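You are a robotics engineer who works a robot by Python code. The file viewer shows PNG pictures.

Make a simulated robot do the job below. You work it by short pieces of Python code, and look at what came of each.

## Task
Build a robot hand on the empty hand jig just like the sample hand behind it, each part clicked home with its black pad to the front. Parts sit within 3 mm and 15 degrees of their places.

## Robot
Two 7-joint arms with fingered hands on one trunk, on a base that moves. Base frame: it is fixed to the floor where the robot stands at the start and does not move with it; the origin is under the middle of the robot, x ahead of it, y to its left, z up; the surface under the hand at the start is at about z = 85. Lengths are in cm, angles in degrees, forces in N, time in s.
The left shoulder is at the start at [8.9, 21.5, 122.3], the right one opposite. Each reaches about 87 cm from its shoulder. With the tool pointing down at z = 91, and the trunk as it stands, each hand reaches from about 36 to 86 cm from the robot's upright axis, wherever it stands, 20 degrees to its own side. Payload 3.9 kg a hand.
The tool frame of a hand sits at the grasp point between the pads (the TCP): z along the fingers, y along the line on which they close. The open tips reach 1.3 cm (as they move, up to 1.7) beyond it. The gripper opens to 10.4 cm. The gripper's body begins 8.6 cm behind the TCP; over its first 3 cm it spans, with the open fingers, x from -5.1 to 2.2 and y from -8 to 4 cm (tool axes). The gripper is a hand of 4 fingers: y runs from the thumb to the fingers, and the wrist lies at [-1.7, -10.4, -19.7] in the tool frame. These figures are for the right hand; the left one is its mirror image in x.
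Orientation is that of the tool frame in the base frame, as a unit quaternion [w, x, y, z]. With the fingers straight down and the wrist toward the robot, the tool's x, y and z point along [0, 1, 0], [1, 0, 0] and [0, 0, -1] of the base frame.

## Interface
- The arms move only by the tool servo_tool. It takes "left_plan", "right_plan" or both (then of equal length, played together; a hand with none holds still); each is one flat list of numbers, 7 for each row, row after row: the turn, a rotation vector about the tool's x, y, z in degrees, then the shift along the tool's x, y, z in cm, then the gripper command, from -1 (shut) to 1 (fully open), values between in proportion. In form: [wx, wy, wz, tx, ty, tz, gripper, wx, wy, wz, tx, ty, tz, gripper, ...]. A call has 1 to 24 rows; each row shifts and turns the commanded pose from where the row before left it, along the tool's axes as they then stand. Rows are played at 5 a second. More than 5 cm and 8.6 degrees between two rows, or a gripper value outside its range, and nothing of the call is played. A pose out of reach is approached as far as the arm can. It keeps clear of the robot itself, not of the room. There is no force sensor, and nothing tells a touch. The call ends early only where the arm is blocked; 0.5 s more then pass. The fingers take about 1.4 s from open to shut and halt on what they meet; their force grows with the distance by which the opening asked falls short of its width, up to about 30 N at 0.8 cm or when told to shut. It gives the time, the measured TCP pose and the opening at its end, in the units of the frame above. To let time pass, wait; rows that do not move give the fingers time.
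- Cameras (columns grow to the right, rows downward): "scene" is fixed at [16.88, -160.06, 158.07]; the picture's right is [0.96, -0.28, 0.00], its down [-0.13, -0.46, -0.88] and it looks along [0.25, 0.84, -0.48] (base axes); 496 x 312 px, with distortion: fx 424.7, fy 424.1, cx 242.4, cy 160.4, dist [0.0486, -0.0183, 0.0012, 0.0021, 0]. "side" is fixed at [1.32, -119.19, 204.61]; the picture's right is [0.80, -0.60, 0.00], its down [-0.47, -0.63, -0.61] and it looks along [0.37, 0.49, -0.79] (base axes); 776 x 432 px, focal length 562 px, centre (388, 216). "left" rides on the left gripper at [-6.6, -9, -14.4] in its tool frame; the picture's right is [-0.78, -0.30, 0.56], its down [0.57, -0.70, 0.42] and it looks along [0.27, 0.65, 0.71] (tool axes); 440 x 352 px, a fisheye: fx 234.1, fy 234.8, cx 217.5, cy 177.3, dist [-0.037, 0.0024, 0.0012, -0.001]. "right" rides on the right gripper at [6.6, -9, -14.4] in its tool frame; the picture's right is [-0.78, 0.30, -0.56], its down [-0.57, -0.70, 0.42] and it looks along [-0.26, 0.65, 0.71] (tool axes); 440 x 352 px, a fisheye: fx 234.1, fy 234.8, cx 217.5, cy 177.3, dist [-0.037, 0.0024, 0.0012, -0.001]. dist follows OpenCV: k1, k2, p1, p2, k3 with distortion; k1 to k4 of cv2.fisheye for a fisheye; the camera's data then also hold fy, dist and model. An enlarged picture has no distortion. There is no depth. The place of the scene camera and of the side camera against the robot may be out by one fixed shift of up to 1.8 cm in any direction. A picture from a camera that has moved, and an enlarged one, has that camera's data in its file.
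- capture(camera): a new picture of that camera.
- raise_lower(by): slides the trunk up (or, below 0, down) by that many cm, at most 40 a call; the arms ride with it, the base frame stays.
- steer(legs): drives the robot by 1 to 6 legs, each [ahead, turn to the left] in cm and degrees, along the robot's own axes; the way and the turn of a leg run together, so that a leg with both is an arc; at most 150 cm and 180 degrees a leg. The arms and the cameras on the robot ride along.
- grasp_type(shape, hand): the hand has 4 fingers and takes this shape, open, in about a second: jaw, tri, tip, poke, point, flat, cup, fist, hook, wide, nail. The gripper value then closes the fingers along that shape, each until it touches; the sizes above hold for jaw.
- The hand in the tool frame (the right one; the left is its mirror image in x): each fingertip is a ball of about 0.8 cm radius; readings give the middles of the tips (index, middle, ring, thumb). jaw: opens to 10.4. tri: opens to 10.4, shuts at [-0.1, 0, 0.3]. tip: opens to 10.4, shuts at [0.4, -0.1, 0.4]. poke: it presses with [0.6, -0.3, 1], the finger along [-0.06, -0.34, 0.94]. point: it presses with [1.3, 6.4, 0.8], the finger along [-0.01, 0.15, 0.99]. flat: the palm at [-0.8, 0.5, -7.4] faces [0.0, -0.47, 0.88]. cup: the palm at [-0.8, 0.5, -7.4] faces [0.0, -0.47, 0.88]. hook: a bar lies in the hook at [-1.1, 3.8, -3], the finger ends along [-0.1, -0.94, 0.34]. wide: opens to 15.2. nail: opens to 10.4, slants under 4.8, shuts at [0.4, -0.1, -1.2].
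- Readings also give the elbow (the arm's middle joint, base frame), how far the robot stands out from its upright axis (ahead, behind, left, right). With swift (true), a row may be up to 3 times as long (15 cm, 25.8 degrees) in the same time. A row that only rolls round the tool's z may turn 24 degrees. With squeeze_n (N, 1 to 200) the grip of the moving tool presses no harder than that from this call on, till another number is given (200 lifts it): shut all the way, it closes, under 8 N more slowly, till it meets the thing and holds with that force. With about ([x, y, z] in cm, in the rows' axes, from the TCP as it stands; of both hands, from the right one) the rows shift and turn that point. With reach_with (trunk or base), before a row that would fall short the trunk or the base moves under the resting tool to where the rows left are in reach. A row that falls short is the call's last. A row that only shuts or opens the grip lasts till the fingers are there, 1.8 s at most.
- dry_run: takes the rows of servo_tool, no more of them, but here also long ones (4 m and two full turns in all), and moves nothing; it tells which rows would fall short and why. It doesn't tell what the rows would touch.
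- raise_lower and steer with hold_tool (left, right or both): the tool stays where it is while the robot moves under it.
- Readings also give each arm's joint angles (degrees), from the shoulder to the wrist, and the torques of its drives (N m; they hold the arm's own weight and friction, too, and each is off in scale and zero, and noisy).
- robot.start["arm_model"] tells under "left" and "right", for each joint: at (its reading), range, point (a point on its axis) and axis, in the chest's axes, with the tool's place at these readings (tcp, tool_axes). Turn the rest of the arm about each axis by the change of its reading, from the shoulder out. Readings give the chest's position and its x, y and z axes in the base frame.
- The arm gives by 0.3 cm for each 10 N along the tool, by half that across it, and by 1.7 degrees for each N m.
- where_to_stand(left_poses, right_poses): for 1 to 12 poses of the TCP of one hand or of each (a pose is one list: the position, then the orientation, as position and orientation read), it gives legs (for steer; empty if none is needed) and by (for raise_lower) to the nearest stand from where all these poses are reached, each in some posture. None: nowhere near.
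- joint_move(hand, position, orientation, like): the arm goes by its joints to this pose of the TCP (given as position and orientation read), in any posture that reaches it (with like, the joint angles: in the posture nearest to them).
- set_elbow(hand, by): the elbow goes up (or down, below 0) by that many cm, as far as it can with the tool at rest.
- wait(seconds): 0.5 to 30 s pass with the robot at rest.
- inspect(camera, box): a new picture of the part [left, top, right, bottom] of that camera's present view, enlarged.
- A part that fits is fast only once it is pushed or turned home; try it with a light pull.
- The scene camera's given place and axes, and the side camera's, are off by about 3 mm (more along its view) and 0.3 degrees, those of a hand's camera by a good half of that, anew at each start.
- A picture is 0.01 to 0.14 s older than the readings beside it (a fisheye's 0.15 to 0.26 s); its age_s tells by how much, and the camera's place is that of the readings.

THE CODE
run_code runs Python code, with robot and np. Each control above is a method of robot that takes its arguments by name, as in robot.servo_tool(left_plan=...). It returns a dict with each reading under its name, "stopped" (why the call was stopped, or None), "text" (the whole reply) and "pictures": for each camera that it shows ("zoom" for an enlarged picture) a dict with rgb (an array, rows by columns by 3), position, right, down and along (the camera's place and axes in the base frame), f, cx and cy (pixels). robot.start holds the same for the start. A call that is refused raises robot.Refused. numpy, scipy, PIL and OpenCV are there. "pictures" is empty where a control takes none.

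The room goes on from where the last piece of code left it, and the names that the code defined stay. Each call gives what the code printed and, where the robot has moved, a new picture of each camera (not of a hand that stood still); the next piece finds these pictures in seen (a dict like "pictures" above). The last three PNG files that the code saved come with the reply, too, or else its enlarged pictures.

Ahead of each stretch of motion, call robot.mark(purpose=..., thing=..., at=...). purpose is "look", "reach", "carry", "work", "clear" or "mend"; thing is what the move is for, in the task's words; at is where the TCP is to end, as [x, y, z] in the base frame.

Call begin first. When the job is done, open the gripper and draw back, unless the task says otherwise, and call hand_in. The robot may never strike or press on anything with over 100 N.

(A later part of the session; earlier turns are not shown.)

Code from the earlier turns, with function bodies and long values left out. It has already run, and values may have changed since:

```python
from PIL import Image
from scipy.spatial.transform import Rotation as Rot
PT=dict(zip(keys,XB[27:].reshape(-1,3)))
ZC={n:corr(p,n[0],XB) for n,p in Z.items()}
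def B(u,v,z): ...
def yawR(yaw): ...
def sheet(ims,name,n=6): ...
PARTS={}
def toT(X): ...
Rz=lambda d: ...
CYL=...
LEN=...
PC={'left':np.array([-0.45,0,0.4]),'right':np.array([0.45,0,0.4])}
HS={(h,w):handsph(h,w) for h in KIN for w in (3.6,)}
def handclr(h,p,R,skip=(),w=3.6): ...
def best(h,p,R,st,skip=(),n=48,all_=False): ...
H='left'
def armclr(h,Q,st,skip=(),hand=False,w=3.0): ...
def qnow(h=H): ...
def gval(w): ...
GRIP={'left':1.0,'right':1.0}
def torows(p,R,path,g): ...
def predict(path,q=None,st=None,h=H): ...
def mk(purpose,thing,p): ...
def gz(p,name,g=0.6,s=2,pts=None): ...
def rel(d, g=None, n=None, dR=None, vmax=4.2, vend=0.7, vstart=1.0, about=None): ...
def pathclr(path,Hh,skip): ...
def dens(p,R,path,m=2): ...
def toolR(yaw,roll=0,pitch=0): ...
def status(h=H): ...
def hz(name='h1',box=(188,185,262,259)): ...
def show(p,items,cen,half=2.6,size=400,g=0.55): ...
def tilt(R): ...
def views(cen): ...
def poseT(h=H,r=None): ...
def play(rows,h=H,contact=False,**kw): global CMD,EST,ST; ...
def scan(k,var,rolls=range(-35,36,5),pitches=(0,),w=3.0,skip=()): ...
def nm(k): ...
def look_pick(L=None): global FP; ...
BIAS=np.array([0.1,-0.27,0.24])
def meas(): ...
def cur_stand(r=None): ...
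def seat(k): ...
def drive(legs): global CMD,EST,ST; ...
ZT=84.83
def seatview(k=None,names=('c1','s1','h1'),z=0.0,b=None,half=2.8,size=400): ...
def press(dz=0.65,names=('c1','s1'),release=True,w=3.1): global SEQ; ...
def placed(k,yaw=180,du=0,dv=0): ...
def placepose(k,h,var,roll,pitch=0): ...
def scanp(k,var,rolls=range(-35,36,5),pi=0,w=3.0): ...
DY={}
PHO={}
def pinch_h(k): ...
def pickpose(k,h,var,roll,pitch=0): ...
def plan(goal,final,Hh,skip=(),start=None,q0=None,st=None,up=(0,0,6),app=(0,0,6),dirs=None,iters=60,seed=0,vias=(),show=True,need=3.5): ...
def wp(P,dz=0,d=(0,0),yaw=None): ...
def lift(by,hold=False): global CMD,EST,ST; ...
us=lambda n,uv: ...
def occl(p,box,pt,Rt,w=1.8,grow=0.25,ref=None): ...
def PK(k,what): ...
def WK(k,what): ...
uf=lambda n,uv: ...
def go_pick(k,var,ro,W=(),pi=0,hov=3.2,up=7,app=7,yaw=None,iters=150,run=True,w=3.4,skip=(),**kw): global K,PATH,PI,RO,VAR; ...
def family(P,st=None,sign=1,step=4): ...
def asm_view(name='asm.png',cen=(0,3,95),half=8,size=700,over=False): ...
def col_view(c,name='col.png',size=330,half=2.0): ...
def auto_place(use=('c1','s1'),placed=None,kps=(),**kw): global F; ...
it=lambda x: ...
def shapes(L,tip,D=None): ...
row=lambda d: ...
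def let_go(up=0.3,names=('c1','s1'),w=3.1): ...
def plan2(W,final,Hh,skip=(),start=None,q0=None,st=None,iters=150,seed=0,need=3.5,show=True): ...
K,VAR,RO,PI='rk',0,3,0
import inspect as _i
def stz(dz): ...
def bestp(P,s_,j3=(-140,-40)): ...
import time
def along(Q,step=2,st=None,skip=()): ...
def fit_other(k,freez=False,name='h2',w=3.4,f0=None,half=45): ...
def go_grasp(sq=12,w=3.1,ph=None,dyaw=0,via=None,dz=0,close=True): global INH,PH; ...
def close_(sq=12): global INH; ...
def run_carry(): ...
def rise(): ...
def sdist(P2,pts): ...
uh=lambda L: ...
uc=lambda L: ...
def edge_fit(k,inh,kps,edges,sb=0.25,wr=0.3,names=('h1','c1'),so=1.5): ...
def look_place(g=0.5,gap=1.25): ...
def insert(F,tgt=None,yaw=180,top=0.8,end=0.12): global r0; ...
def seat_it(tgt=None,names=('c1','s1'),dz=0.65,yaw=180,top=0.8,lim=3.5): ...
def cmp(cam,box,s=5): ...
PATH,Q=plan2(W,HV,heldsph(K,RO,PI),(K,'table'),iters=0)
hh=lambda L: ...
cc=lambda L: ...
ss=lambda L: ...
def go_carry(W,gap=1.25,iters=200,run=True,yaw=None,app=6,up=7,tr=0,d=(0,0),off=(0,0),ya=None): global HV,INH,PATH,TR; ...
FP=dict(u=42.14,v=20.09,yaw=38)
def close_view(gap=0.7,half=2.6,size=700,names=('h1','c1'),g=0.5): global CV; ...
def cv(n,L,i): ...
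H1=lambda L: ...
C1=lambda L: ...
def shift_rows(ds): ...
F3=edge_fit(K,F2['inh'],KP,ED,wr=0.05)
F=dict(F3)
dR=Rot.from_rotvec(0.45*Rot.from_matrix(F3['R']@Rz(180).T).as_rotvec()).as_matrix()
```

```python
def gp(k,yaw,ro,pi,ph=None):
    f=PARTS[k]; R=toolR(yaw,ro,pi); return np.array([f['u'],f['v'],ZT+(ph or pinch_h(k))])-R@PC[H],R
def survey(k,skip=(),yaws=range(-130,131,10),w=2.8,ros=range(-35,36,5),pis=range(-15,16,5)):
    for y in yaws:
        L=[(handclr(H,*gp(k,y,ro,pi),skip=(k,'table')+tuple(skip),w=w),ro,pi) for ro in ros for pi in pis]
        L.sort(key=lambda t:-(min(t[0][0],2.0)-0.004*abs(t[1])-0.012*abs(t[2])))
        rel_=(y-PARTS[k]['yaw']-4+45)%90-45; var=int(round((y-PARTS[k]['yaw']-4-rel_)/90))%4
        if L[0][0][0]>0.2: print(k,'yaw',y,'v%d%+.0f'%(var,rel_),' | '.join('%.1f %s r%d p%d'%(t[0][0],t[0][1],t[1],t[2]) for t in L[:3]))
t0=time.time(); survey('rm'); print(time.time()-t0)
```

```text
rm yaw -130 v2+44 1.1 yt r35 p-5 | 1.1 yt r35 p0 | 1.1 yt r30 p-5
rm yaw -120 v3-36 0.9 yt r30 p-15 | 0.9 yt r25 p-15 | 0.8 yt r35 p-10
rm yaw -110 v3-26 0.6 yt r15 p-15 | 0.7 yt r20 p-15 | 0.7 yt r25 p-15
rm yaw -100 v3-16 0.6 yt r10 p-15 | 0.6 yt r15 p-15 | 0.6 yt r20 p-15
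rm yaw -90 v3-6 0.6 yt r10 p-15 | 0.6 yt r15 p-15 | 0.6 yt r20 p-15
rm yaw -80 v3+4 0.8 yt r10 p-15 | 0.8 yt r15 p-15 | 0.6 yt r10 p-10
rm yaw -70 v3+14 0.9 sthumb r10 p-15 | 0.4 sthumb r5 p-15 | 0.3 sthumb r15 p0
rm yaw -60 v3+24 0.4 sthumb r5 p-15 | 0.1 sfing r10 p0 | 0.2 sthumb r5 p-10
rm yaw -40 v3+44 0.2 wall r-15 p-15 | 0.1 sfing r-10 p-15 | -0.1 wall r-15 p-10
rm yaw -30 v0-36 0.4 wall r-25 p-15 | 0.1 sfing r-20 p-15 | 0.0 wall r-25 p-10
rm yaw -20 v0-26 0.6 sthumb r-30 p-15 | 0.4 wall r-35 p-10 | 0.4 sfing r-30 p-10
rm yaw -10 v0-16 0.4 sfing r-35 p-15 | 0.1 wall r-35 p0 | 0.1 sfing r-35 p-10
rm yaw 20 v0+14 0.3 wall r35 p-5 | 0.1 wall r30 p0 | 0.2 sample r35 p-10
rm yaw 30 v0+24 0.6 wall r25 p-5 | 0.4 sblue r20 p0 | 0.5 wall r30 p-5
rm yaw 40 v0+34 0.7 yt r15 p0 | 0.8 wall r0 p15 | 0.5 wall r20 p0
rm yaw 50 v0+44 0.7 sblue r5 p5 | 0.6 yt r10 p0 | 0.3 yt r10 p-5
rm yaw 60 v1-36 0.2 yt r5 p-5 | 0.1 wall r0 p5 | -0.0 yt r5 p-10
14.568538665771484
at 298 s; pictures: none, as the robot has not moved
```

```python
survey('ym'); survey('yt'); print('rm gone'); survey('yt',skip=('rm','ym')); print('yt and ym gone'); survey('rm',skip=('yt','ym'))
```

```text
ym yaw -130 v1-15 2.1 wall r30 p0 | 3.1 wall r35 p0 | 3.0 wall r30 p5
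ym yaw -120 v1-5 2.9 wall r25 p0 | 3.3 wall r30 p0 | 2.5 wall r20 p5
ym yaw -110 v1+5 2.5 wall r20 p0 | 2.9 wall r25 p0 | 2.2 wall r15 p5
ym yaw -100 v1+15 2.1 wall r20 p0 | 2.5 wall r25 p0 | 2.7 brace1 r30 p0
ym yaw -90 v1+25 2.1 wall r25 p0 | 2.1 wall r25 p-5 | 2.1 wall r25 p5
ym yaw -80 v1+35 1.7 wall r25 p5 | 1.6 brace1 r25 p0 | 1.6 wall r25 p10
ym yaw -70 v2-45 1.4 wall r25 p5 | 1.2 wall r20 p-5 | 1.1 wall r20 p0
ym yaw -60 v2-35 1.2 wall r20 p-5 | 1.1 wall r25 p5 | 0.9 wall r20 p0
ym yaw -50 v2-25 1.3 sthumb r25 p-5 | 1.2 wall r20 p-5 | 1.1 wall r15 p-10
ym yaw -40 v2-15 1.3 wall r15 p-10 | 1.4 wall r10 p-15 | 1.4 brace1 r15 p-15
ym yaw -30 v2-5 1.4 board1 r10 p-15 | 1.3 wall r0 p-15 | 1.2 sthumb r5 p-15
ym yaw -20 v2+5 1.2 wall r-10 p-15 | 1.1 wall r-15 p-15 | 0.8 wall r-10 p-10
ym yaw -10 v2+15 1.0 sthumb r-15 p-15 | 1.0 wall r-20 p-15 | 1.0 wall r-25 p-15
ym yaw 0 v2+25 0.9 wall r-15 p-10 | 0.9 wall r-20 p-10 | 1.0 sthumb r-20 p-15
ym yaw 10 v2+35 1.2 wall r-25 p-10 | 1.1 brace1 r-30 p-10 | 1.0 wall r-35 p-5
ym yaw 20 v3-45 1.4 wall r-30 p-5 | 1.3 wall r-35 p0 | 1.2 wall r-30 p0
ym yaw 30 v3-35 1.7 wall r-35 p5 | 1.6 wall r-30 p5 | 1.5 board1 r-35 p0
ym yaw 40 v3-25 2.1 wall r-30 p10 | 2.3 board1 r-35 p10 | 1.9 wall r-25 p10
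ym yaw 50 v3-15 2.1 sthumb r-20 p15 | 2.1 sthumb r-25 p15 | 2.2 sthumb r-30 p15
ym yaw 60 v3-5 1.1 sfing r-20 p15 | 0.9 sthumb r-25 p15 | 0.8 sfing r-15 p15
yt yaw -130 v1-1 0.6 rm r10 p15 | 0.4 wall r10 p10 | 0.3 rm r15 p10
yt yaw -120 v1+9 0.3 wall r5 p10 | 0.3 rm r10 p10 | 0.2 sfing r5 p15
yt yaw -20 v2+19 0.3 sblue r35 p15 | -0.0 wall r-10 p15 | -0.2 rm r-15 p15
yt yaw -10 v2+29 1.1 wall r35 p15 | 1.0 sblue r35 p10 | 1.0 wall r30 p15
yt yaw 0 v2+39 1.0 sample r35 p0 | 1.1 wall r35 p5 | 0.8 sblue r30 p5
yt yaw 10 v3-41 1.4 wall r35 p-5 | 1.1 wall r30 p0 | 1.1 wall r35 p0
yt yaw 20 v3-31 1.8 wall r35 p-15 | 1.5 sample r30 p-10 | 1.5 wall r35 p-10
yt yaw 30 v3-21 1.8 wall r25 p-10 | 1.9 rm r30 p-15 | 1.8 wall r35 p-15
yt yaw 40 v3-11 1.4 rm r25 p-5 | 1.5 rm r30 p-10 | 1.4 rm r25 p-10
yt yaw 50 v3-1 1.0 rm r20 p-15 | 0.9 rm r20 p-10 | 0.9 rm r15 p-15
yt yaw 60 v3+9 0.4 rm r10 p-15 | 0.4 rm r5 p-15 | 0.3 rm r10 p-10
rm gone
yt yaw -130 v1-1 1.9 wall r25 p0 | 2.0 sample r30 p-5 | 1.9 sample r35 p-10
yt yaw -120 v1+9 2.0 sthumb r25 p-5 | 2.7 sthumb r25 p-10 | 2.3 sample r30 p-10
yt yaw -110 v1+19 1.9 sthumb r25 p-15 | 1.8 sthumb r20 p-15 | 1.8 sthumb r15 p-15
yt yaw -100 v1+29 0.4 wall r0 p0 | 0.4 sthumb r5 p-15 | 0.3 sthumb r10 p-15
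yt yaw -20 v2+19 0.4 sfing r-35 p5 | 0.3 sblue r35 p15 | 0.2 wall r-25 p10
yt yaw -10 v2+29 1.1 wall r35 p15 | 1.0 sblue r35 p10 | 1.0 wall r30 p15
yt yaw 0 v2+39 1.0 sample r35 p0 | 1.1 wall r35 p5 | 0.8 sblue r30 p5
yt yaw 10 v3-41 1.4 wall r35 p-5 | 1.1 wall r30 p0 | 1.1 wall r35 p0
yt yaw 20 v3-31 1.8 wall r35 p-15 | 1.5 sample r30 p-10 | 1.5 wall r35 p-10
yt yaw 30 v3-21 1.9 wall r30 p-15 | 1.8 wall r25 p-10 | 1.8 wall r35 p-15
yt yaw 40 v3-11 2.1 sample r20 p-10 | 1.8 wall r15 p0 | 1.9 wall r20 p-5
yt yaw 50 v3-1 2.1 wall r15 p-10 | 1.9 sample r15 p-15 | 1.6 wall r10 p0
yt yaw 60 v3+9 1.1 wall r5 p-5 | 1.1 sample r5 p-10 | 1.1 wall r10 p-15
yt yaw 70 v3+19 0.8 sample r0 p-15 | 0.7 wall r0 p-10 | 0.5 sample r-5 p0
yt yaw 80 v3+29 0.2 sample r-10 p5 | 0.2 wall r-5 p-15 | 0.0 sample r-10 p0
yt and ym gone
rm yaw -130 v2+44 2.2 wall r30 p0 | 2.1 sample r35 p0 | 2.1 wall r25 p5
rm yaw -120 v3-36 2.0 wall r20 p0 | 3.1 wall r25 p0 | 2.5 sample r30 p0
rm yaw -110 v3-26 2.1 wall r15 p0 | 2.7 wall r20 p0 | 2.5 sthumb r25 p0
rm yaw -100 v3-16 2.2 sthumb r20 p0 | 2.2 wall r20 p-5 | 1.9 wall r15 p0
rm yaw -90 v3-6 1.9 wall r20 p-15 | 1.6 sthumb r20 p-10 | 1.4 wall r15 p-5
rm yaw -80 v3+4 1.3 wall r15 p-15 | 1.0 sthumb r15 p-10 | 0.9 wall r10 p-15
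rm yaw -70 v3+14 0.9 sthumb r10 p-15 | 0.4 sthumb r5 p-15 | 0.3 sthumb r15 p0
rm yaw -60 v3+24 0.4 sthumb r5 p-15 | 0.1 sfing r10 p0 | 0.2 sthumb r5 p-10
rm yaw -40 v3+44 0.2 wall r-15 p-15 | 0.1 sfing r-10 p-15 | -0.1 wall r-15 p-10
rm yaw -30 v0-36 0.4 wall r-25 p-15 | 0.1 sfing r-20 p-15 | 0.0 wall r-25 p-10
rm yaw -20 v0-26 0.6 sthumb r-30 p-15 | 0.6 sthumb r-35 p-15 | 0.4 wall r-35 p-10
rm yaw -10 v0-16 0.4 sfing r-35 p-15 | 0.1 wall r-35 p0 | 0.1 sfing r-35 p-10
rm yaw 10 v0+4 0.3 wall r-35 p15 | 0.2 wall r-30 p15 | 0.1 wall r-25 p15
rm yaw 20 v0+14 0.3 wall r35 p-5 | 0.1 wall r30 p0 | 0.2 sample r35 p-10
rm yaw 30 v0+24 0.9 wall r35 p-15 | 0.7 wall r30 p-10 | 0.6 wall r25 p-5
rm yaw 40 v0+34 1.3 wall r25 p-15 | 0.9 sblue r15 p0 | 1.0 wall r20 p-5
rm yaw 50 v0+44 1.2 wall r15 p-10 | 1.2 sblue r15 p-15 | 0.7 wall r10 p0
rm yaw 60 v1-36 0.8 sblue r5 p-10 | 0.5 sblue r5 p-15 | 0.2 wall r5 p-5
at 298 s; pictures: none, as the robot has not moved
```

```python
stB=cur_stand(); hd=stB[1][:,0]*[1,1,0]; hd/=np.linalg.norm(hd); print(stB[0],hd)
def stf(fw,z): return (np.r_[(stB[0]+fw*hd)[:2],z],stB[1])
def bestq(P,s_,j3=(-146,-45)):
    r=best(H,*P,s_,all_=True,n=60)
    if r is None: return 'none'
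    Qs,e,n_,s,sc=r; m=(Qs[:,5]>0)&(Qs[:,2]>j3[0])&(Qs[:,2]<j3[1])
    if not m.any(): return 'branch'
    i=np.where(m)[0][np.argmin(np.abs(Qs[m,2]+105))]; return '%s %.1f%s'%(np.round(Qs[i]).astype(int).tolist(),e[i],n_[i][:3])
C={'rm':gp('rm',-90,12,-12),'ym':gp('ym',-27,5,-12),'yt':gp('yt',48,15,-8),'rt':pickpose('rt',H,2,0),'rt0':pickpose('rt',H,0,0),'gt':pickpose('gt',H,0,0)}
for n,P in C.items():
    print(n)
    for fw,z in((0,148),(12,148),(12,141),(19,148),(19,141),(26,148),(26,141),(26,135)): print('  ',fw,z,bestq(P,stf(fw,z)))
```

```text
[-22.65  48.   147.99] [ 0.14 -0.99 -0.  ]
rm
   0 148 none
   12 148 [43, 52, -122, 50, 130, 32, -7] 1.1boa
   12 141 [43, 73, -101, 73, 137, 25, -33] 3.2boa
   19 148 [39, 63, -116, 66, 129, 38, -16] 2.4boa
   19 141 [38, 80, -103, 85, 132, 33, -31] 3.8boa
   26 148 [28, 71, -106, 75, 123, 42, -21] 3.4boa
   26 141 [33, 85, -106, 93, 127, 40, -28] 4.0boa
   26 135 [38, 97, -105, 105, 129, 36, -32] 4.2boa
ym
   0 148 [44, 33, -102, 9, -126, 31, -76] -0.3boa
   12 148 [43, 59, -106, 60, -155, 48, -40] 0.4boa
   12 141 [38, 75, -88, 80, -158, 55, -51] 1.5boa
   19 148 [46, 63, -118, 72, -160, 51, -25] -0.1boa
   19 141 [55, 76, -120, 89, -160, 55, -29] 0.5boa
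   26 148 [54, 55, -143, 79, -160, 54, -1] -1.2boa
   26 141 branch
   26 135 branch
yt
   0 148 none
   12 148 none
   12 141 none
   19 148 none
   19 141 none
   26 148 none
   26 141 none
   26 135 [53, 53, -99, 30, -89, 92, -53] 1.6wal
rt
   0 148 none
   12 148 [47, 16, -126, 13, 16, 3, 121] 3.6boa
   12 141 [58, 38, -97, 42, -107, 16, -142] 4.3boa
   19 148 [55, 36, -103, 49, -146, 16, -98] 6.8boa
   19 141 [60, 49, -100, 69, -144, 24, -101] 6.8boa
   26 148 [21, 44, -53, 70, -160, 28, -130] 2.2boa
   26 141 [55, 57, -96, 87, -160, 33, -90] 6.8boa
   26 135 [76, 60, -116, 97, -157, 34, -76] 6.8boa
rt0
   0 148 none
   12 148 none
   12 141 none
   19 148 none
   19 141 none
   26 148 none
   26 141 none
   26 135 [65, 29, -105, 30, -61, 91, 7] 6.8boa
gt
   0 148 [-12, 75, -106, 94, 60, 39, -54] 6.8boa
   12 148 [-28, 65, -102, 77, 55, 50, -55] 6.8boa
   12 141 [-25, 77, -109, 94, 59, 51, -64] 6.8boa
   19 148 [-33, 55, -104, 60, 54, 59, -54] 6.8boa
   19 141 [-34, 69, -107, 80, 56, 58, -63] 6.8boa
   26 148 none
   26 141 [-42, 57, -105, 60, 54, 66, -60] 6.8boa
   26 135 [-45, 68, -105, 75, 53, 66, -66] 6.8boa
at 298 s; pictures: none, as the robot has not moved
```

```python
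def bq(P,s_,j3=(-146,-60),n=24):
    r=best(H,*P,s_,all_=True,n=n)
    if r is None: return None
    Qs,e,n_,s,sc=r; m=(Qs[:,5]>4)&(Qs[:,2]>j3[0])&(Qs[:,2]<j3[1])&(np.abs(Qs[:,4])<157)&(Qs[:,3]>18)
    if not m.any(): return None
    i=np.where(m)[0][np.argmin(np.abs(Qs[m,2]+105))]; return np.round(Qs[i]).astype(int).tolist(),round(float(e[i]),1),n_[i]
def joint(k,yaws,ros,pis,stands,skip=(),hmin=0.55,top=5):
    C=[(handclr(H,*gp(k,y,ro,pi),skip=(k,'table')+tuple(skip),w=2.8),y,ro,pi) for y in yaws for ro in ros for pi in pis]; C=[c for c in C if c[0][0]>hmin]
    for s_ in stands:
        L=[(min(c[0][0],r[1]/1.7,1.8)-0.01*abs(c[3])-0.003*abs(c[2]),c,r) for c in C for r in [bq(gp(k,*c[1:]),stf(*s_))] if r]
        L.sort(key=lambda t:-t[0]); print(k,s_,len(C))
        for t in L[:top]: print('   yaw %d r%d p%d hand %.1f %s arm'%(t[1][1],t[1][2],t[1][3],t[1][0][0],t[1][0][1]),t[2])
t0=time.time(); joint('ym',(-45,-37,-29,-21),range(-15,21,5),(-12,-8,-4,0),[(12,141),(19,141),(6,143)],skip=('rm',),top=4); print(time.time()-t0)
```

```text
ym (12, 141) 39
   yaw -45 r20 p0 hand 0.9 wall arm ([26, 74, -67, 76, -154, 53, -91], 1.7, 'sfing')
   yaw -21 r-5 p-8 hand 0.8 wall arm ([55, 74, -115, 79, -151, 43, -31], 2.7, 'board1')
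   yaw -29 r0 p-4 hand 0.7 wall arm ([37, 79, -87, 78, -149, 42, -58], 3.8, 'board1')
   yaw -29 r0 p-8 hand 0.7 sthumb arm ([37, 78, -88, 80, -157, 46, -51], 3.3, 'board1')
ym (19, 141) 39
   yaw -37 r15 p-8 hand 1.3 wall arm ([58, 74, -123, 88, -157, 54, -43], 0.6, 'sfing')
   yaw -29 r10 p-12 hand 1.0 sthumb arm ([56, 74, -122, 88, -157, 58, -34], 0.2, 'board1')
   yaw -29 r15 p-12 hand 0.8 sthumb arm ([52, 74, -114, 86, -154, 62, -43], 0.0, 'sfing')
   yaw -37 r20 p-8 hand 0.7 sthumb arm ([54, 74, -117, 86, -154, 59, -51], -0.2, 'sfing')
ym (6, 143) 39
   yaw -45 r15 p-4 hand 0.9 wall arm ([54, 62, -111, 60, -142, 39, -71], 2.5, 'sfing')
   yaw -37 r5 p-8 hand 0.8 wall arm ([61, 60, -126, 61, -144, 35, -46], 1.6, 'board1')
   yaw -21 r-5 p-8 hand 0.8 wall arm ([66, 53, -142, 59, -131, 31, -27], 1.3, 'board1')
   yaw -45 r15 p0 hand 0.6 wall arm ([58, 61, -118, 56, -130, 34, -79], 2.1, 'sfing')
4.264773607254028
at 298 s; pictures: none, as the robot has not moved
```

```python
t0=time.time()
joint('yt',(-135,-128,-120),range(15,36,5),(-8,-4,0,4),[(19,141),(26,141)],skip=('rm','ym'),hmin=1.0,top=3)
joint('yt',(36,44,52),range(5,26,5),(-8,-4,0,4),[(26,135),(26,131)],skip=('rm','ym'),hmin=1.0,top=3)
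joint('rm',(-100,-92,-84),range(5,21,5),(-15,-12,-8,-4),[(19,141),(26,141)],hmin=0.3,top=4); print(time.time()-t0)
```

```text
yt (19, 141) 28
   yaw -128 r35 p-8 hand 1.7 sample arm ([51, 64, -134, 72, 112, 53, -32], 2.6, 'wall')
   yaw -135 r35 p0 hand 1.2 sample arm ([41, 73, -112, 75, 95, 36, -39], 2.1, 'wall')
   yaw -128 r30 p-4 hand 1.9 sample arm ([41, 73, -110, 75, 98, 35, -33], 2.1, 'wall')
yt (26, 141) 28
   yaw -128 r35 p-8 hand 1.7 sample arm ([2, 77, -66, 83, 83, 34, -41], 2.5, 'sthumb')
   yaw -135 r35 p0 hand 1.2 sample arm ([3, 79, -65, 84, 78, 27, -44], 2.1, 'wall')
   yaw -128 r30 p-4 hand 1.9 sample arm ([4, 79, -66, 85, 83, 26, -39], 2.1, 'wall')
yt (26, 135) 28
   yaw 36 r20 p-8 hand 1.8 sample arm ([53, 54, -98, 34, -96, 91, -60], 3.3, 'wall')
   yaw 44 r15 p-8 hand 1.7 sample arm ([53, 55, -97, 35, -94, 91, -52], 2.5, 'wall')
   yaw 36 r25 p-8 hand 1.8 wall arm ([51, 47, -91, 21, -101, 95, -70], 2.5, 'wall')
yt (26, 131) 28
   yaw 36 r20 p-8 hand 1.8 sample arm ([54, 62, -91, 46, -102, 96, -58], 3.2, 'wall')
   yaw 36 r15 p-4 hand 1.4 sblue arm ([53, 68, -89, 55, -102, 91, -53], 3.1, 'wall')
   yaw 44 r15 p-8 hand 1.7 sample arm ([53, 63, -89, 46, -100, 96, -50], 2.4, 'wall')
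rm (19, 141) 31
   yaw -84 r10 p-15 hand 0.7 yt arm ([37, 79, -103, 85, 136, 36, -29], 3.3, 'board1')
   yaw -84 r15 p-15 hand 0.7 yt arm ([38, 79, -103, 86, 143, 40, -38], 2.4, 'board1')
   yaw -84 r10 p-12 hand 0.7 yt arm ([40, 80, -103, 85, 140, 33, -33], 3.6, 'board1')
   yaw -84 r20 p-15 hand 0.7 yt arm ([39, 78, -103, 87, 148, 45, -45], 1.4, 'board1')
rm (26, 141) 31
   yaw -84 r10 p-15 hand 0.7 yt arm ([32, 84, -105, 93, 130, 44, -25], 3.5, 'board1')
   yaw -84 r15 p-15 hand 0.7 yt arm ([33, 84, -105, 94, 137, 48, -34], 2.6, 'board1')
   yaw -84 r10 p-12 hand 0.7 yt arm ([34, 85, -105, 94, 134, 40, -29], 3.7, 'board1')
   yaw -84 r20 p-15 hand 0.7 yt arm ([34, 82, -105, 95, 142, 52, -41], 1.7, 'board1')
5.92944598197937
at 298 s; pictures: none, as the robot has not moved
```

```python
for k,v,ro in(('rm',3,10),('ym',2,0),('yt',1,30),('yt',3,18),('rt',2,0),('gt',0,0)):
    print(k,v,[ (s_,bestq(placepose(k,H,v,ro),stf(*s_))) for s_ in((13,141),(13,147),(26,135),(26,141))])
print([bestq(gp('yt',-128,30,-4),stf(*s_)) for s_ in((13,141),(13,137))])
for ph in(1.75,1.9,2.0): PHO['rm']=ph; print(ph,[round(handclr(H,*placepose('rm',H,3,10),skip=('rm','pin_r','col_r'),w=w)[0],2) for w in(2.0,2.4,2.8)])
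```

```text
rm 3 [((13, 141), '[73, 65, -105, 102, -58, 73, 35] 6.8boa'), ((13, 147), '[67, 59, -106, 94, -60, 69, 32] 6.8boa'), ((26, 135), '[77, 81, -109, 132, -65, 67, 49] 6.8boa'), ((26, 141), '[66, 75, -105, 125, -72, 64, 48] 6.8boa')]
ym 2 [((13, 141), '[84, 47, -105, 112, -102, 96, -2] 23.2wal'), ((13, 147), '[76, 42, -105, 105, -108, 93, -2] 6.8boa'), ((26, 135), '[88, 46, -105, 136, -94, 99, 22] 6.8boa'), ((26, 141), '[76, 42, -106, 129, -105, 100, 21] 6.8boa')]
yt 1 [((13, 141), '[76, 49, -99, 133, -149, 108, -82] 6.8boa'), ((13, 147), '[72, 43, -105, 125, -155, 104, -78] 6.8boa'), ((26, 135), 'none'), ((26, 141), '[142, -19, -118, 134, -95, 62, -18] 6.8boa')]
yt 3 [((13, 141), '[74, 67, -103, 99, -50, 76, 25] 6.8boa'), ((13, 147), '[68, 61, -104, 92, -52, 72, 22] 6.8boa'), ((26, 135), '[78, 86, -107, 130, -56, 69, 36] 6.8boa'), ((26, 141), '[69, 80, -107, 124, -61, 65, 34] 6.8boa')]
rt 2 [((13, 141), '[84, 48, -105, 117, -101, 97, 2] 22.6wal'), ((13, 147), '[76, 43, -106, 110, -108, 94, 2] 6.8boa'), ((26, 135), '[91, 44, -106, 140, -92, 97, 27] 6.8boa'), ((26, 141), '[76, 42, -106, 133, -105, 101, 26] 6.8boa')]
gt 0 [((13, 141), '[67, 84, -102, 115, -52, 30, 103] 6.8boa'), ((13, 147), '[63, 77, -106, 108, -47, 24, 94] 6.8boa'), ((26, 135), 'branch'), ((26, 141), '[66, 98, -113, 136, -70, 20, 110] 6.8boa')]
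['[36, 66, -97, 62, 85, 26, -23] 2.1wal', '[40, 75, -98, 74, 91, 24, -29] 2.1wal']
1.75 [np.float64(0.16), np.float64(0.1), np.float64(0.08)]
1.9 [np.float64(0.3), np.float64(0.25), np.float64(0.23)]
2.0 [np.float64(0.4), np.float64(0.35), np.float64(0.33)]
at 298 s; pictures: none, as the robot has not moved
```

```python
PHO['rm']=1.9; DY['rm']=2
p,R=poseT(); s1=(p+[0,0,6],R); print(pathclr(dens(p,R,[s1],8),HS[(H,3.0)],('table',))[0].round(1))
Q1,ok=predict(dens(p,R,[s1],8),qnow(),cur_stand()); q1=Q1[-1]
stC=stf(13,141); s2=(s1[0]+13*hd+[0,0,141-stB[0][2]],R); print(s2[0],q1, armclr(H,q1[None],stC,()))
Q=go_pick('rm',3,10,[(17,-12,114,200,-5,-3),(32,-8,118,235,3,-6),(41,-5,108,265,9,-10)],pi=-12,up=2,app=8,yaw=274,run=False,iters=300,w=2.8,start=s2,st=stC,q0=q1); print(np.round(Q[::4])); along(Q,st=stC)
print(pathclr(dens(*s2,PATH),HS[(H,3.0)],('rm','table'))[0].round(1)[::2])
```

```text
[0.4 0.7 1.1 1.5 2.  2.7 3.3 4. ]
[  1.83 -17.22 103.61] [ 65.29  55.27 -92.71  67.54 -39.23  54.94 100.36] (array([18.22]), ['wall'], array([27.96]))
cost 94.0 rows 21 ik True hand 0.6 yt (short 0.0) arm -1.3 board1 (end -1.3) self 24.5 jm 35 dq 19 qend [ -6.  49. -18.  58. -45.   2.  95.]
[[2, -17, 101, -175, -12, -2], [23, -13, 115, 199, -2, -6], [30, -9, 118, 246, 3, -5], [40, -14, 106, 266, 9, -9], [42, -6, 94, 273, 11, -12]]
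[[ 65.  55. -93.  66. -39.  55. 100.]
 [ 63.  62. -91.  70. -38.  54.  98.]
 [ 60.  77. -87.  77. -34.  55.  94.]
 [ 58.  88. -84.  80. -29.  56.  91.]
 [ 55.  98. -83.  88. -25.  47.  96.]
 [ 54. 107. -84.  97. -25.  34. 107.]
 [ 52. 112. -85. 101. -29.  21. 119.]
 [ 47. 104. -87.  94. -24.   7. 118.]
 [ 18.  91. -61.  85. -19.  -4. 110.]
 [ -6.  75. -34.  77. -33.  -6. 109.]
 [ -8.  61. -26.  68. -40.  -3. 103.]
 [ -6.  49. -18.  58. -45.   2.  95.]]
6.8bo 6.8bo 6.8bo 6.8bo 6.8bo 6.8bo 6.5wa 5.0wa 4.5wa 4.6wa 4.7wa 4.8wa 4.6wa 4.2wa 3.8wa 4.0wa 3.9wa 4.0wa 4.4wa 4.9wa 3.2bo 1.5bo -1.3bo
[7.8 7.8 7.8 7.8 7.8 7.8 7.8 7.7 7.5 7.5 7.8 7.8 7.8 5.7 3.5 4.1 3.1 2.1 1.4 1.  1. ]
at 298 s; pictures: none, as the robot has not moved
```

```python
Q=go_pick('rm',3,10,[(17,-14,114,195,10,-10),(33,-12,118,218,25,-14),(41,-8,107,243,24,-14)],pi=-12,up=3,app=8,yaw=274,run=False,iters=400,w=2.8,start=s2,st=stC,q0=q1); print(np.round(Q[::3])); along(Q,st=stC)
print(pathclr(dens(*s2,PATH),HS[(H,3.0)],('rm','table'))[0].round(1)[::2])
```

```text
cost 6.7 rows 18 ik True hand 0.6 yt (short 0.0) arm 3.5 wall (end 3.7) self 28.1 jm 14 dq 19 qend [ 40.  75. -96.  75. 143.  24. -38.]
[[1, -17, 106, -172, -12, -1], [14, -9, 115, 194, 14, -12], [29, -9, 119, 220, 26, -15], [41, -6, 107, 243, 25, -14], [42, -6, 93, 273, 11, -12]]
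[[ 66.  56. -93.  69. -39.  55. 102.]
 [ 66.  64. -91.  78. -40.  50. 105.]
 [ 58.  83. -84.  96. -36.  41.  94.]
 [ 44.  99. -75. 108. -20.  33.  74.]
 [ 35. 110. -71. 115.   6.  26.  51.]
 [ 36. 117. -76. 119.  33.  21.  28.]
 [ 43. 118. -85. 120.  59.  18.   5.]
 [ 47. 114. -91. 116.  87.  16. -19.]
 [ 47. 108. -93. 109. 111.  18. -35.]
 [ 47.  99. -96. 101. 131.  20. -45.]
 [ 48.  90. -98.  92. 146.  22. -47.]
 [ 45.  82. -99.  84. 149.  23. -44.]
 [ 42.  79. -97.  80. 147.  24. -41.]]
6.8bo 6.8bo 6.8bo 6.8bo 6.8bo 6.8bo 6.8bo 6.8bo 6.8bo 6.8bo 5.4wa 4.2wa 3.6wa 3.8wa 4.5wa 4.8bo 4.3bo 4.3sf 4.0sf 3.7bo
[7.8 7.8 7.8 7.8 7.8 7.6 5.7 5.9 7.2 7.2 5.1 3.6 4.1 3.4 2.4 1.6 1.1 1. ]
at 298 s; pictures: none, as the robot has not moved
```

```python
mk('clear',nm('bt'),poseT()[0]+[0,0,6.5]); play(rel([0,0,6.5],g=gval(3.0),vend=1.2))
mk('reach',nm('rm'),poseT()[0]+13*hd); drive([[13,0]]); lift(141-cur_stand()[0][2],hold=True); status(); print(cur_stand())
```

```text
None [] stand [-20.74  34.95 148.09] -81.60383580126367
lift None 141.2 [-0.03  0.12  0.19]
t 303.2 pinch [  1.88 -16.88 110.85] ypr [-175.2  -11.5   -1.7] w 3.07 q [ 73.  62. -94.  75. -38.  58. 106.] tips [-0.91, 2.25, 0.44] [0.05, -2.49, 0.29]
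(array([-20.79,  35.01, 140.96]), array([[ 0.15,  0.99,  0.  ],
       [-0.99,  0.15, -0.  ],
       [-0.  ,  0.  ,  1.  ]]))
at 303 s; pictures: scene, right, left, side
```

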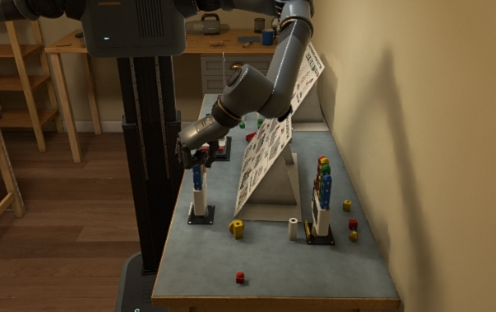

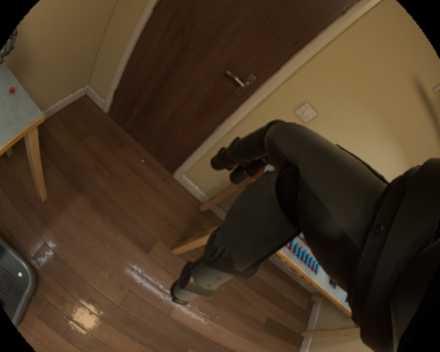

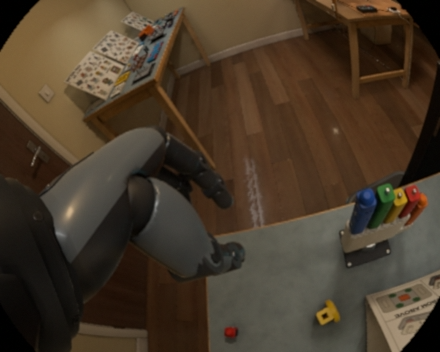

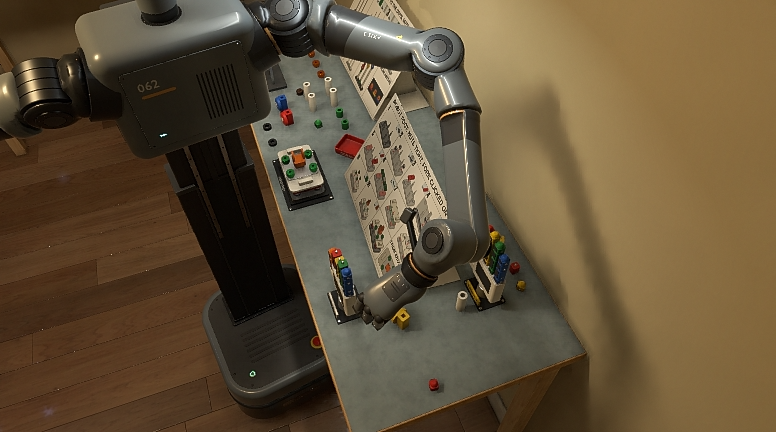

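```python
hz('h1',(310,165,440,285))
gz(ZC['h1'],'h1.png',pts=np.array([WK('gm','top'),WK('yl','top'),WK('rl','top'),PT['jig_bl'],PT['jig_br']]),g=0.5)
g=fit_other('rt',half=30); Image.fromarray(g[1]).save('fit.png'); print(BIAS)
```

```text
rt seen at [ 11.53 -26.16  82.24] map [ 11.5  -25.9   81.04] cost 45
[ 0.1  -0.27  0.24]
at 303 s; pictures: h1.png, fit.png
```

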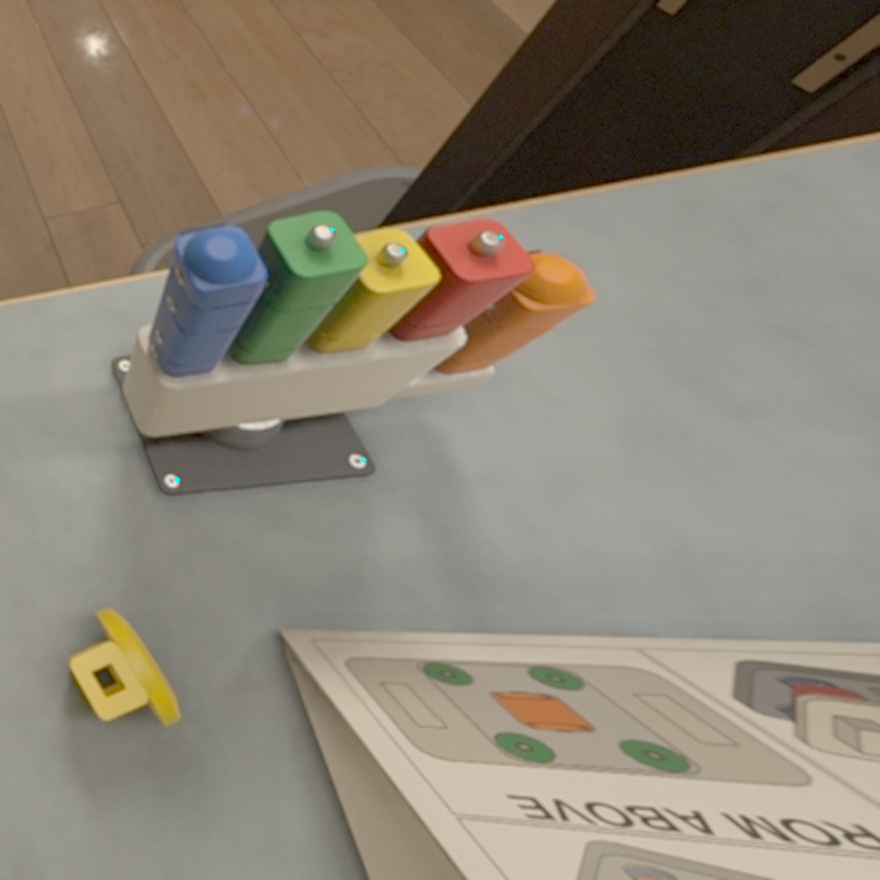

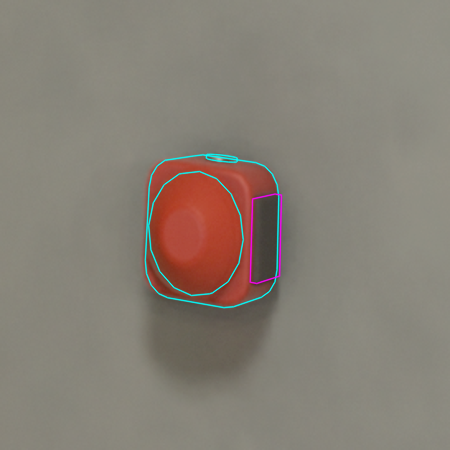

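```python
PARTS['rt'].update(u=11.5,v=-26.0,yaw=82)
K,VAR,RO,PI='rm',3,10,-12; fin=pickpose(K,H,VAR,RO,PI)
W=[(14,-10,116,194,14,-12),(29,-9,119,220,26,-15),(41,-6,107,243,25,-14),wp(fin,7,yaw=274),wp(fin,3.2,yaw=274)]
PATH,Q=plan2(W,fin,HS[(H,3.0)],(K,'table'),iters=150); print(np.round(Q[::2])); along(Q)
print(pathclr(dens(*poseT(),PATH),HS[(H,3.0)],('rm','table'))[0].round(1)[::2]); print([np.round(p+R@PC[H]).tolist() for p,R in PATH])
```

```text
cost 7.1 rows 18 ik True hand 0.6 yt (short 0.0) arm 3.5 wall (end 3.5) self 28.7 jm 14 dq 19 qend [  44.   74. -102.   76.  142.   26.  -34.]
[[14, -10, 116, 194, 15, -12], [29, -9, 118, 220, 26, -15], [41, -6, 107, 243, 25, -14], [42, -6, 94, 274, 10, -12]]
[[  72.   64.  -93.   77.  -39.   57.  106.]
 [  71.   70.  -92.   83.  -39.   53.  104.]
 [  66.   79.  -89.   91.  -37.   47.   99.]
 [  59.   90.  -84.  100.  -31.   40.   89.]
 [  51.   99.  -80.  107.  -20.   35.   75.]
 [  44.  107.  -78.  112.   -5.   30.   61.]
 [  41.  112.  -78.  116.   12.   25.   46.]
 [  43.  116.  -82.  119.   29.   21.   31.]
 [  47.  118.  -88.  121.   47.   19.   15.]
 [  51.  117.  -94.  120.   65.   17.   -1.]
 [  53.  115.  -98.  117.   83.   17.  -16.]
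 [  53.  111. -100.  113.   99.   18.  -27.]
 [  53.  107. -101.  108.  113.   19.  -35.]
 [  53.  101. -102.  103.  126.   21.  -41.]
 [  53.   96. -104.   98.  138.   22.  -44.]
 [  53.   89. -105.   92.  147.   23.  -44.]
 [  51.   84. -105.   87.  149.   24.  -41.]
 [  49.   81. -104.   83.  147.   25.  -39.]
 [  46.   78. -104.   80.  145.   25.  -37.]
 [  44.   74. -102.   76.  142.   26.  -34.]]
6.8bo 6.8bo 6.8bo 6.8bo 6.8bo 6.8bo 6.8bo 6.8bo 6.8bo 6.6wa 5.1wa 3.9wa 3.5wa 3.9wa 4.6wa 4.6bo 4.0bo 4.1bo 3.9bo 3.5bo
[7.8 7.8 7.8 7.8 7.8 7.4 6.1 6.5 7.5 6.1 4.4 3.6 3.9 3.  2.1 1.4 1.  1. ]
[[3.0, -16.0, 111.0], [5.0, -15.0, 112.0], [8.0, -13.0, 113.0], [12.0, -11.0, 115.0], [15.0, -10.0, 116.0], [19.0, -10.0, 117.0], [23.0, -9.0, 117.0], [27.0, -9.0, 118.0], [31.0, -8.0, 116.0], [34.0, -8.0, 114.0], [37.0, -7.0, 110.0], [40.0, -6.0, 107.0], [41.0, -6.0, 104.0], [42.0, -6.0, 100.0], [42.0, -6.0, 97.0], [42.0, -6.0, 94.0], [42.0, -6.0, 91.0], [42.0, -6.0, 90.0]]
at 303 s; pictures: none, as the robot has not moved
```

```python
def run_split(n,w,cond,look=True):
    mk('reach',nm(K),pickpose(K,H,VAR,RO,PI)[0]); rows=torows(*poseT(),PATH,gval(w)); rows[:2,6]=GRIP[H]; play(rows[:n]); q=qnow(); print(np.round(q))
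    if cond(q): play(rows[n:]); status(); look_pick()
    else: print('posture not as planned'); status()
run_split(12,2.8,lambda q:q[5]>8 and 70<q[4]<150)
```

```text
[ 48. 109. -95. 111. 106.  18. -32.]
t 308.4 pinch [42.16 -5.66 89.96] ypr [-85.7  10.  -12. ] w 2.94 q [ 44.  81. -98.  82. 148.  23. -42.] tips [-0.93, 2.06, 0.49] [0.0, -2.37, 0.26]
seen at [42.31 -5.93  3.57] map [42.22 -5.74  2.41] cost 379
at 308 s; pictures: scene, left, side, fit.png
```

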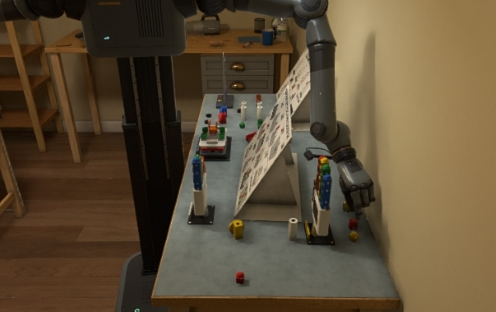

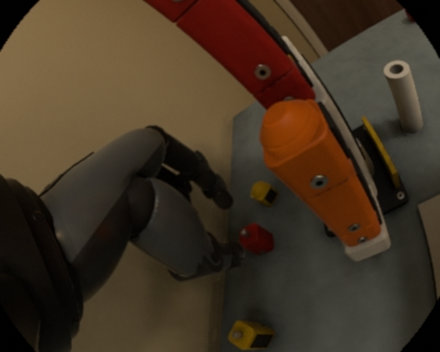

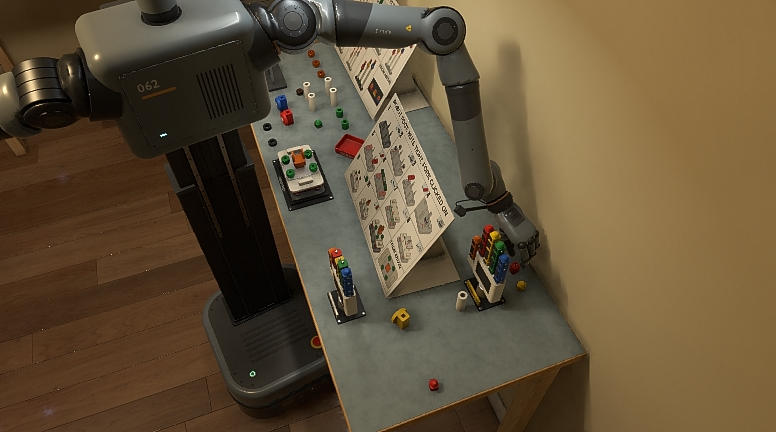

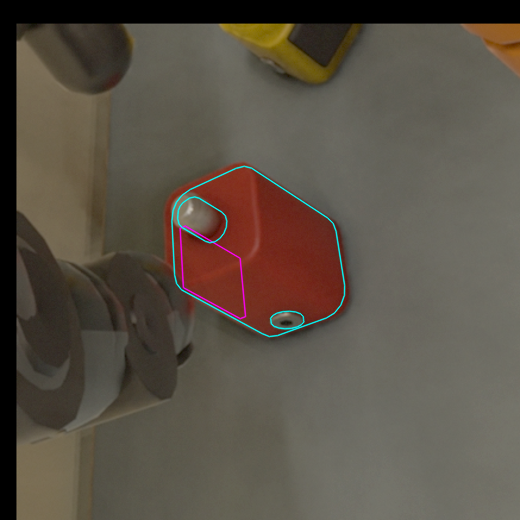

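```python
out=[]
for L in(2.47,2.57,2.65):
    LEN['rm']=L; out.append(fit_other('rm',half=36,f0=FP,w=2.9))
y=fit_other('yt',half=36,w=2.9); m=fit_other('ym',half=36,w=2.9)
sheet([o[1] for o in out[1:]]+[y[1],m[1]],'fit.png',4)
```

```text
rm seen at [42.26 -5.9   2.11] map [42.31 -5.93  3.57] cost 658
rm seen at [42.28 -5.91  2.88] map [42.31 -5.93  3.57] cost 385
rm seen at [42.26 -5.88  2.52] map [42.31 -5.93  3.57] cost 193
yt seen at [ 41.4  -10.83 136.75] map [ 41.32 -10.64 137.16] cost 235
ym seen at [ 42.52   2.64 150.93] map [ 42.39   2.76 150.67] cost 714
at 308 s; pictures: fit.png
```

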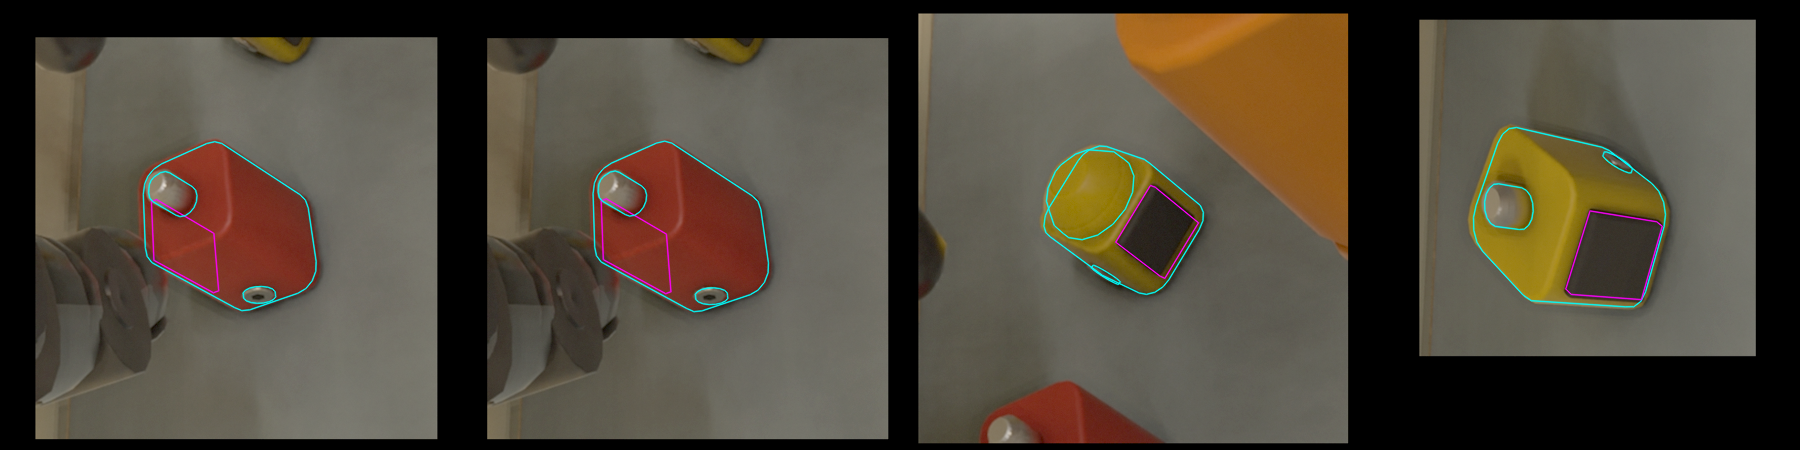

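```python
LEN['rm']=2.55; a=fit_other('rm',True,half=40,f0=FP,w=2.9); m=fit_other('ym',True,half=40,w=2.9); y=fit_other('yt',True,half=36,w=2.9)
print(meas()[0]-poseT()[0]); sheet([a[1],m[1],y[1]],'fit.png',3)
```

```text
rm seen at [41.9  -5.58  3.21  0.57] map [42.31 -5.93  3.57] cost 73
ym seen at [ 42.29   2.64 150.85   0.32] map [ 42.39   2.76 150.67] cost 286
yt seen at [ 41.41 -10.85 136.83   0.  ] map [ 41.32 -10.64 137.16] cost 236
[ 0.09 -0.01 -0.  ]
at 308 s; pictures: fit.png
```

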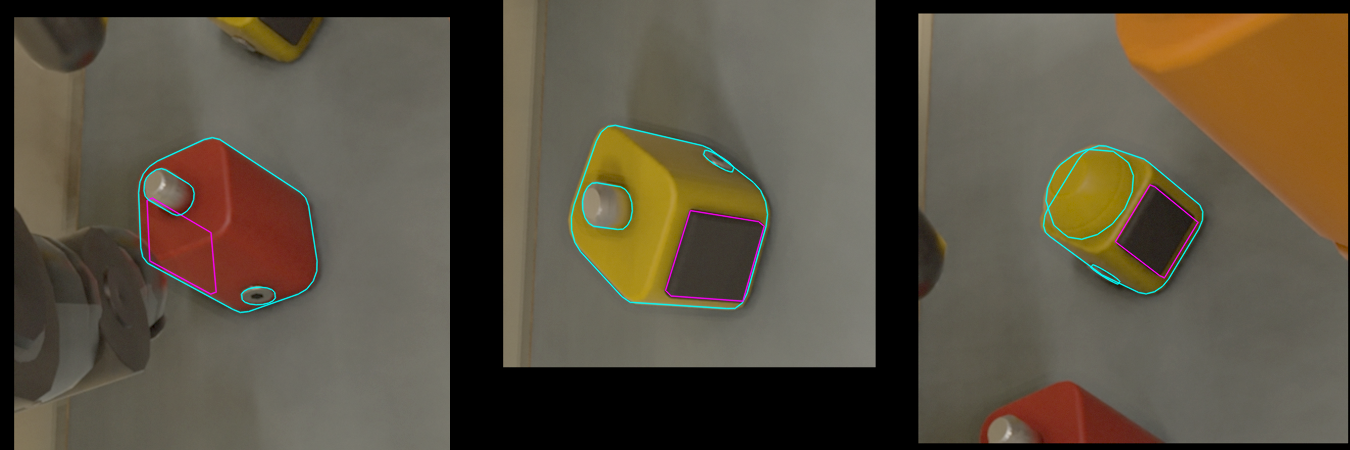

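```python
PARTS['yt'].update(u=41.35,v=-10.75,yaw=137); PARTS['ym'].update(u=42.42,v=2.68,yaw=150.8)
for k in('yt','ym'):
    print(k, [ (n,np.round(v,1)) for n,v in CYL.items() if n==k])
FP=dict(u=42.19,v=-5.83,yaw=3); PI=-10; go_grasp(dyaw=2,dz=0.15,w=2.8,close=False)
views((42.2,-5.8,ZT+2)); hz('h1',(183,180,273,270)); o=B(FP['u'],FP['v'],ZT); S=shapes(LEN[K],False)
sheet([show(ZC['h1'],[(o+[0,0,0.15],yawR(3),S,1)],o+[0,0,1.5],3.2,500),show(ZC['c1'],[],o+[0,0,2],4.5,500),show(ZC['s1'],[],o+[0,0,2],4.5,500)],'fit.png',3)
```

```text
yt []
ym []
rows 3 ik True arm 3.0 sfing self 30.8 hand 0.6 yt @2 jm 14 q [ 43.  75. -99.  75. 149.  22. -42.]
t 309.4 pinch [42.2  -5.8  86.82] ypr [-85.  10. -10.] w 2.94 q [ 43.  74. -99.  75. 149.  22. -42.] tips [-0.93, 2.06, 0.49] [0.0, -2.37, 0.26]
at 309 s; pictures: scene, left, side, fit.png
```

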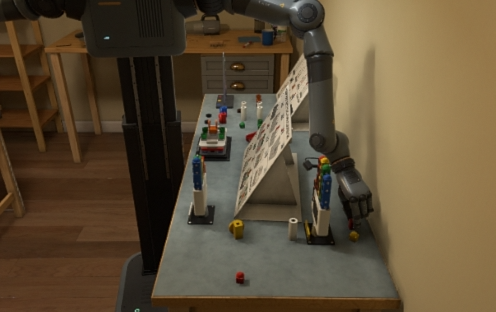

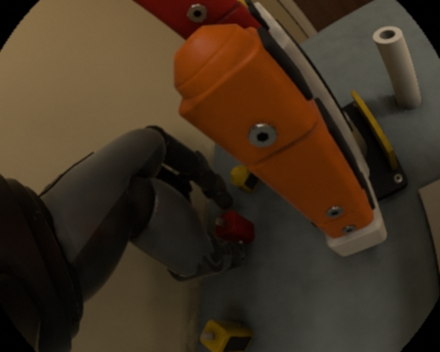

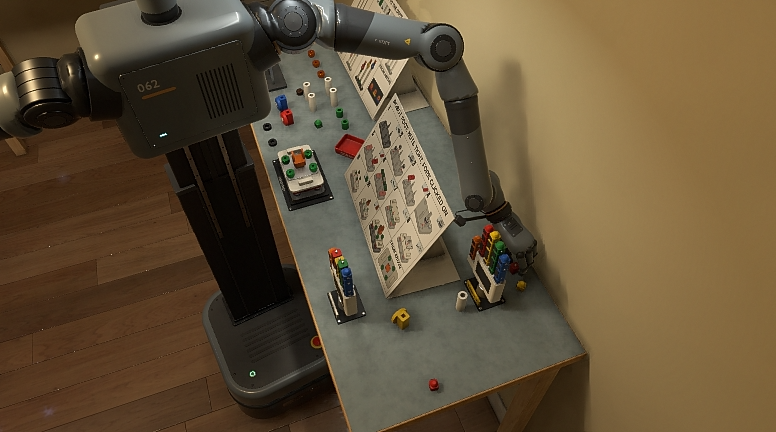

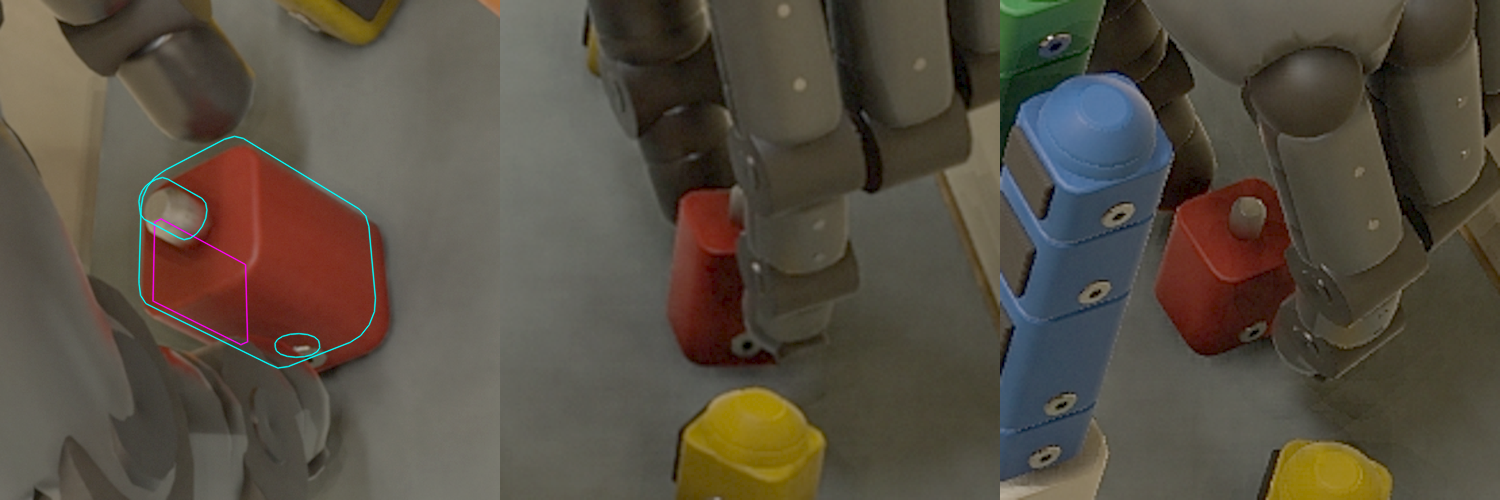

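```python
b=fit_other('rm',True,half=45,f0=dict(u=42.0,v=-5.65,yaw=3),w=2.9); c=fit_other('rm',False,half=45,f0=dict(u=42.0,v=-5.65,yaw=3),w=2.9)
cam=toT(np.array(ZC['h2']['position'])); print(cam, cam+[0,0,3.14]); sheet([b[1],c[1]],'fit.png',2)
```

```text
rm seen at [41.78 -5.39  3.85  0.45] map [42.   -5.65  3.  ] cost 190
rm seen at [42.14 -5.71  0.01] map [42.   -5.65  3.  ] cost 291
[31.04  2.72 98.61] [ 31.04   2.72 101.75]
at 309 s; pictures: fit.png
```

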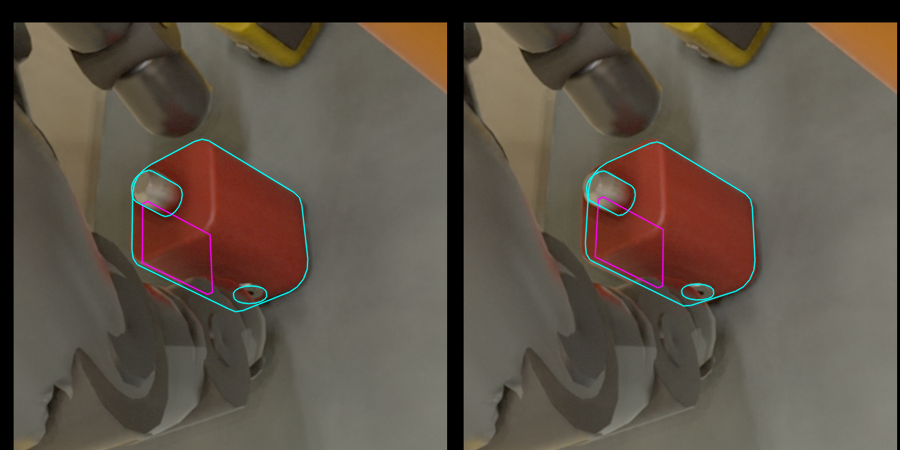

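```python
FP=dict(u=42.06,v=-5.64,yaw=2.5,dz=0.1); r=shift_rows([(-0.13,0.16,0)]); r[:,6]=gval(2.8); play(r); close_()
```

```text
t 311.1 pinch [42.08 -5.65 86.82] ypr [-85.  10. -10.] w 1.7 q [ 43.  75. -99.  75. 149.  22. -42.] tips [-0.83, 1.27, 0.45] [0.13, -1.72, 0.2]
in hand: shift [-0.24  0.23  0.06] yaw,tilt [ 2.3  3.3 -2.1] was [ 2.5 -0.  -0. ] cost 41
at 311 s; pictures: scene, left, side, fit.png
```

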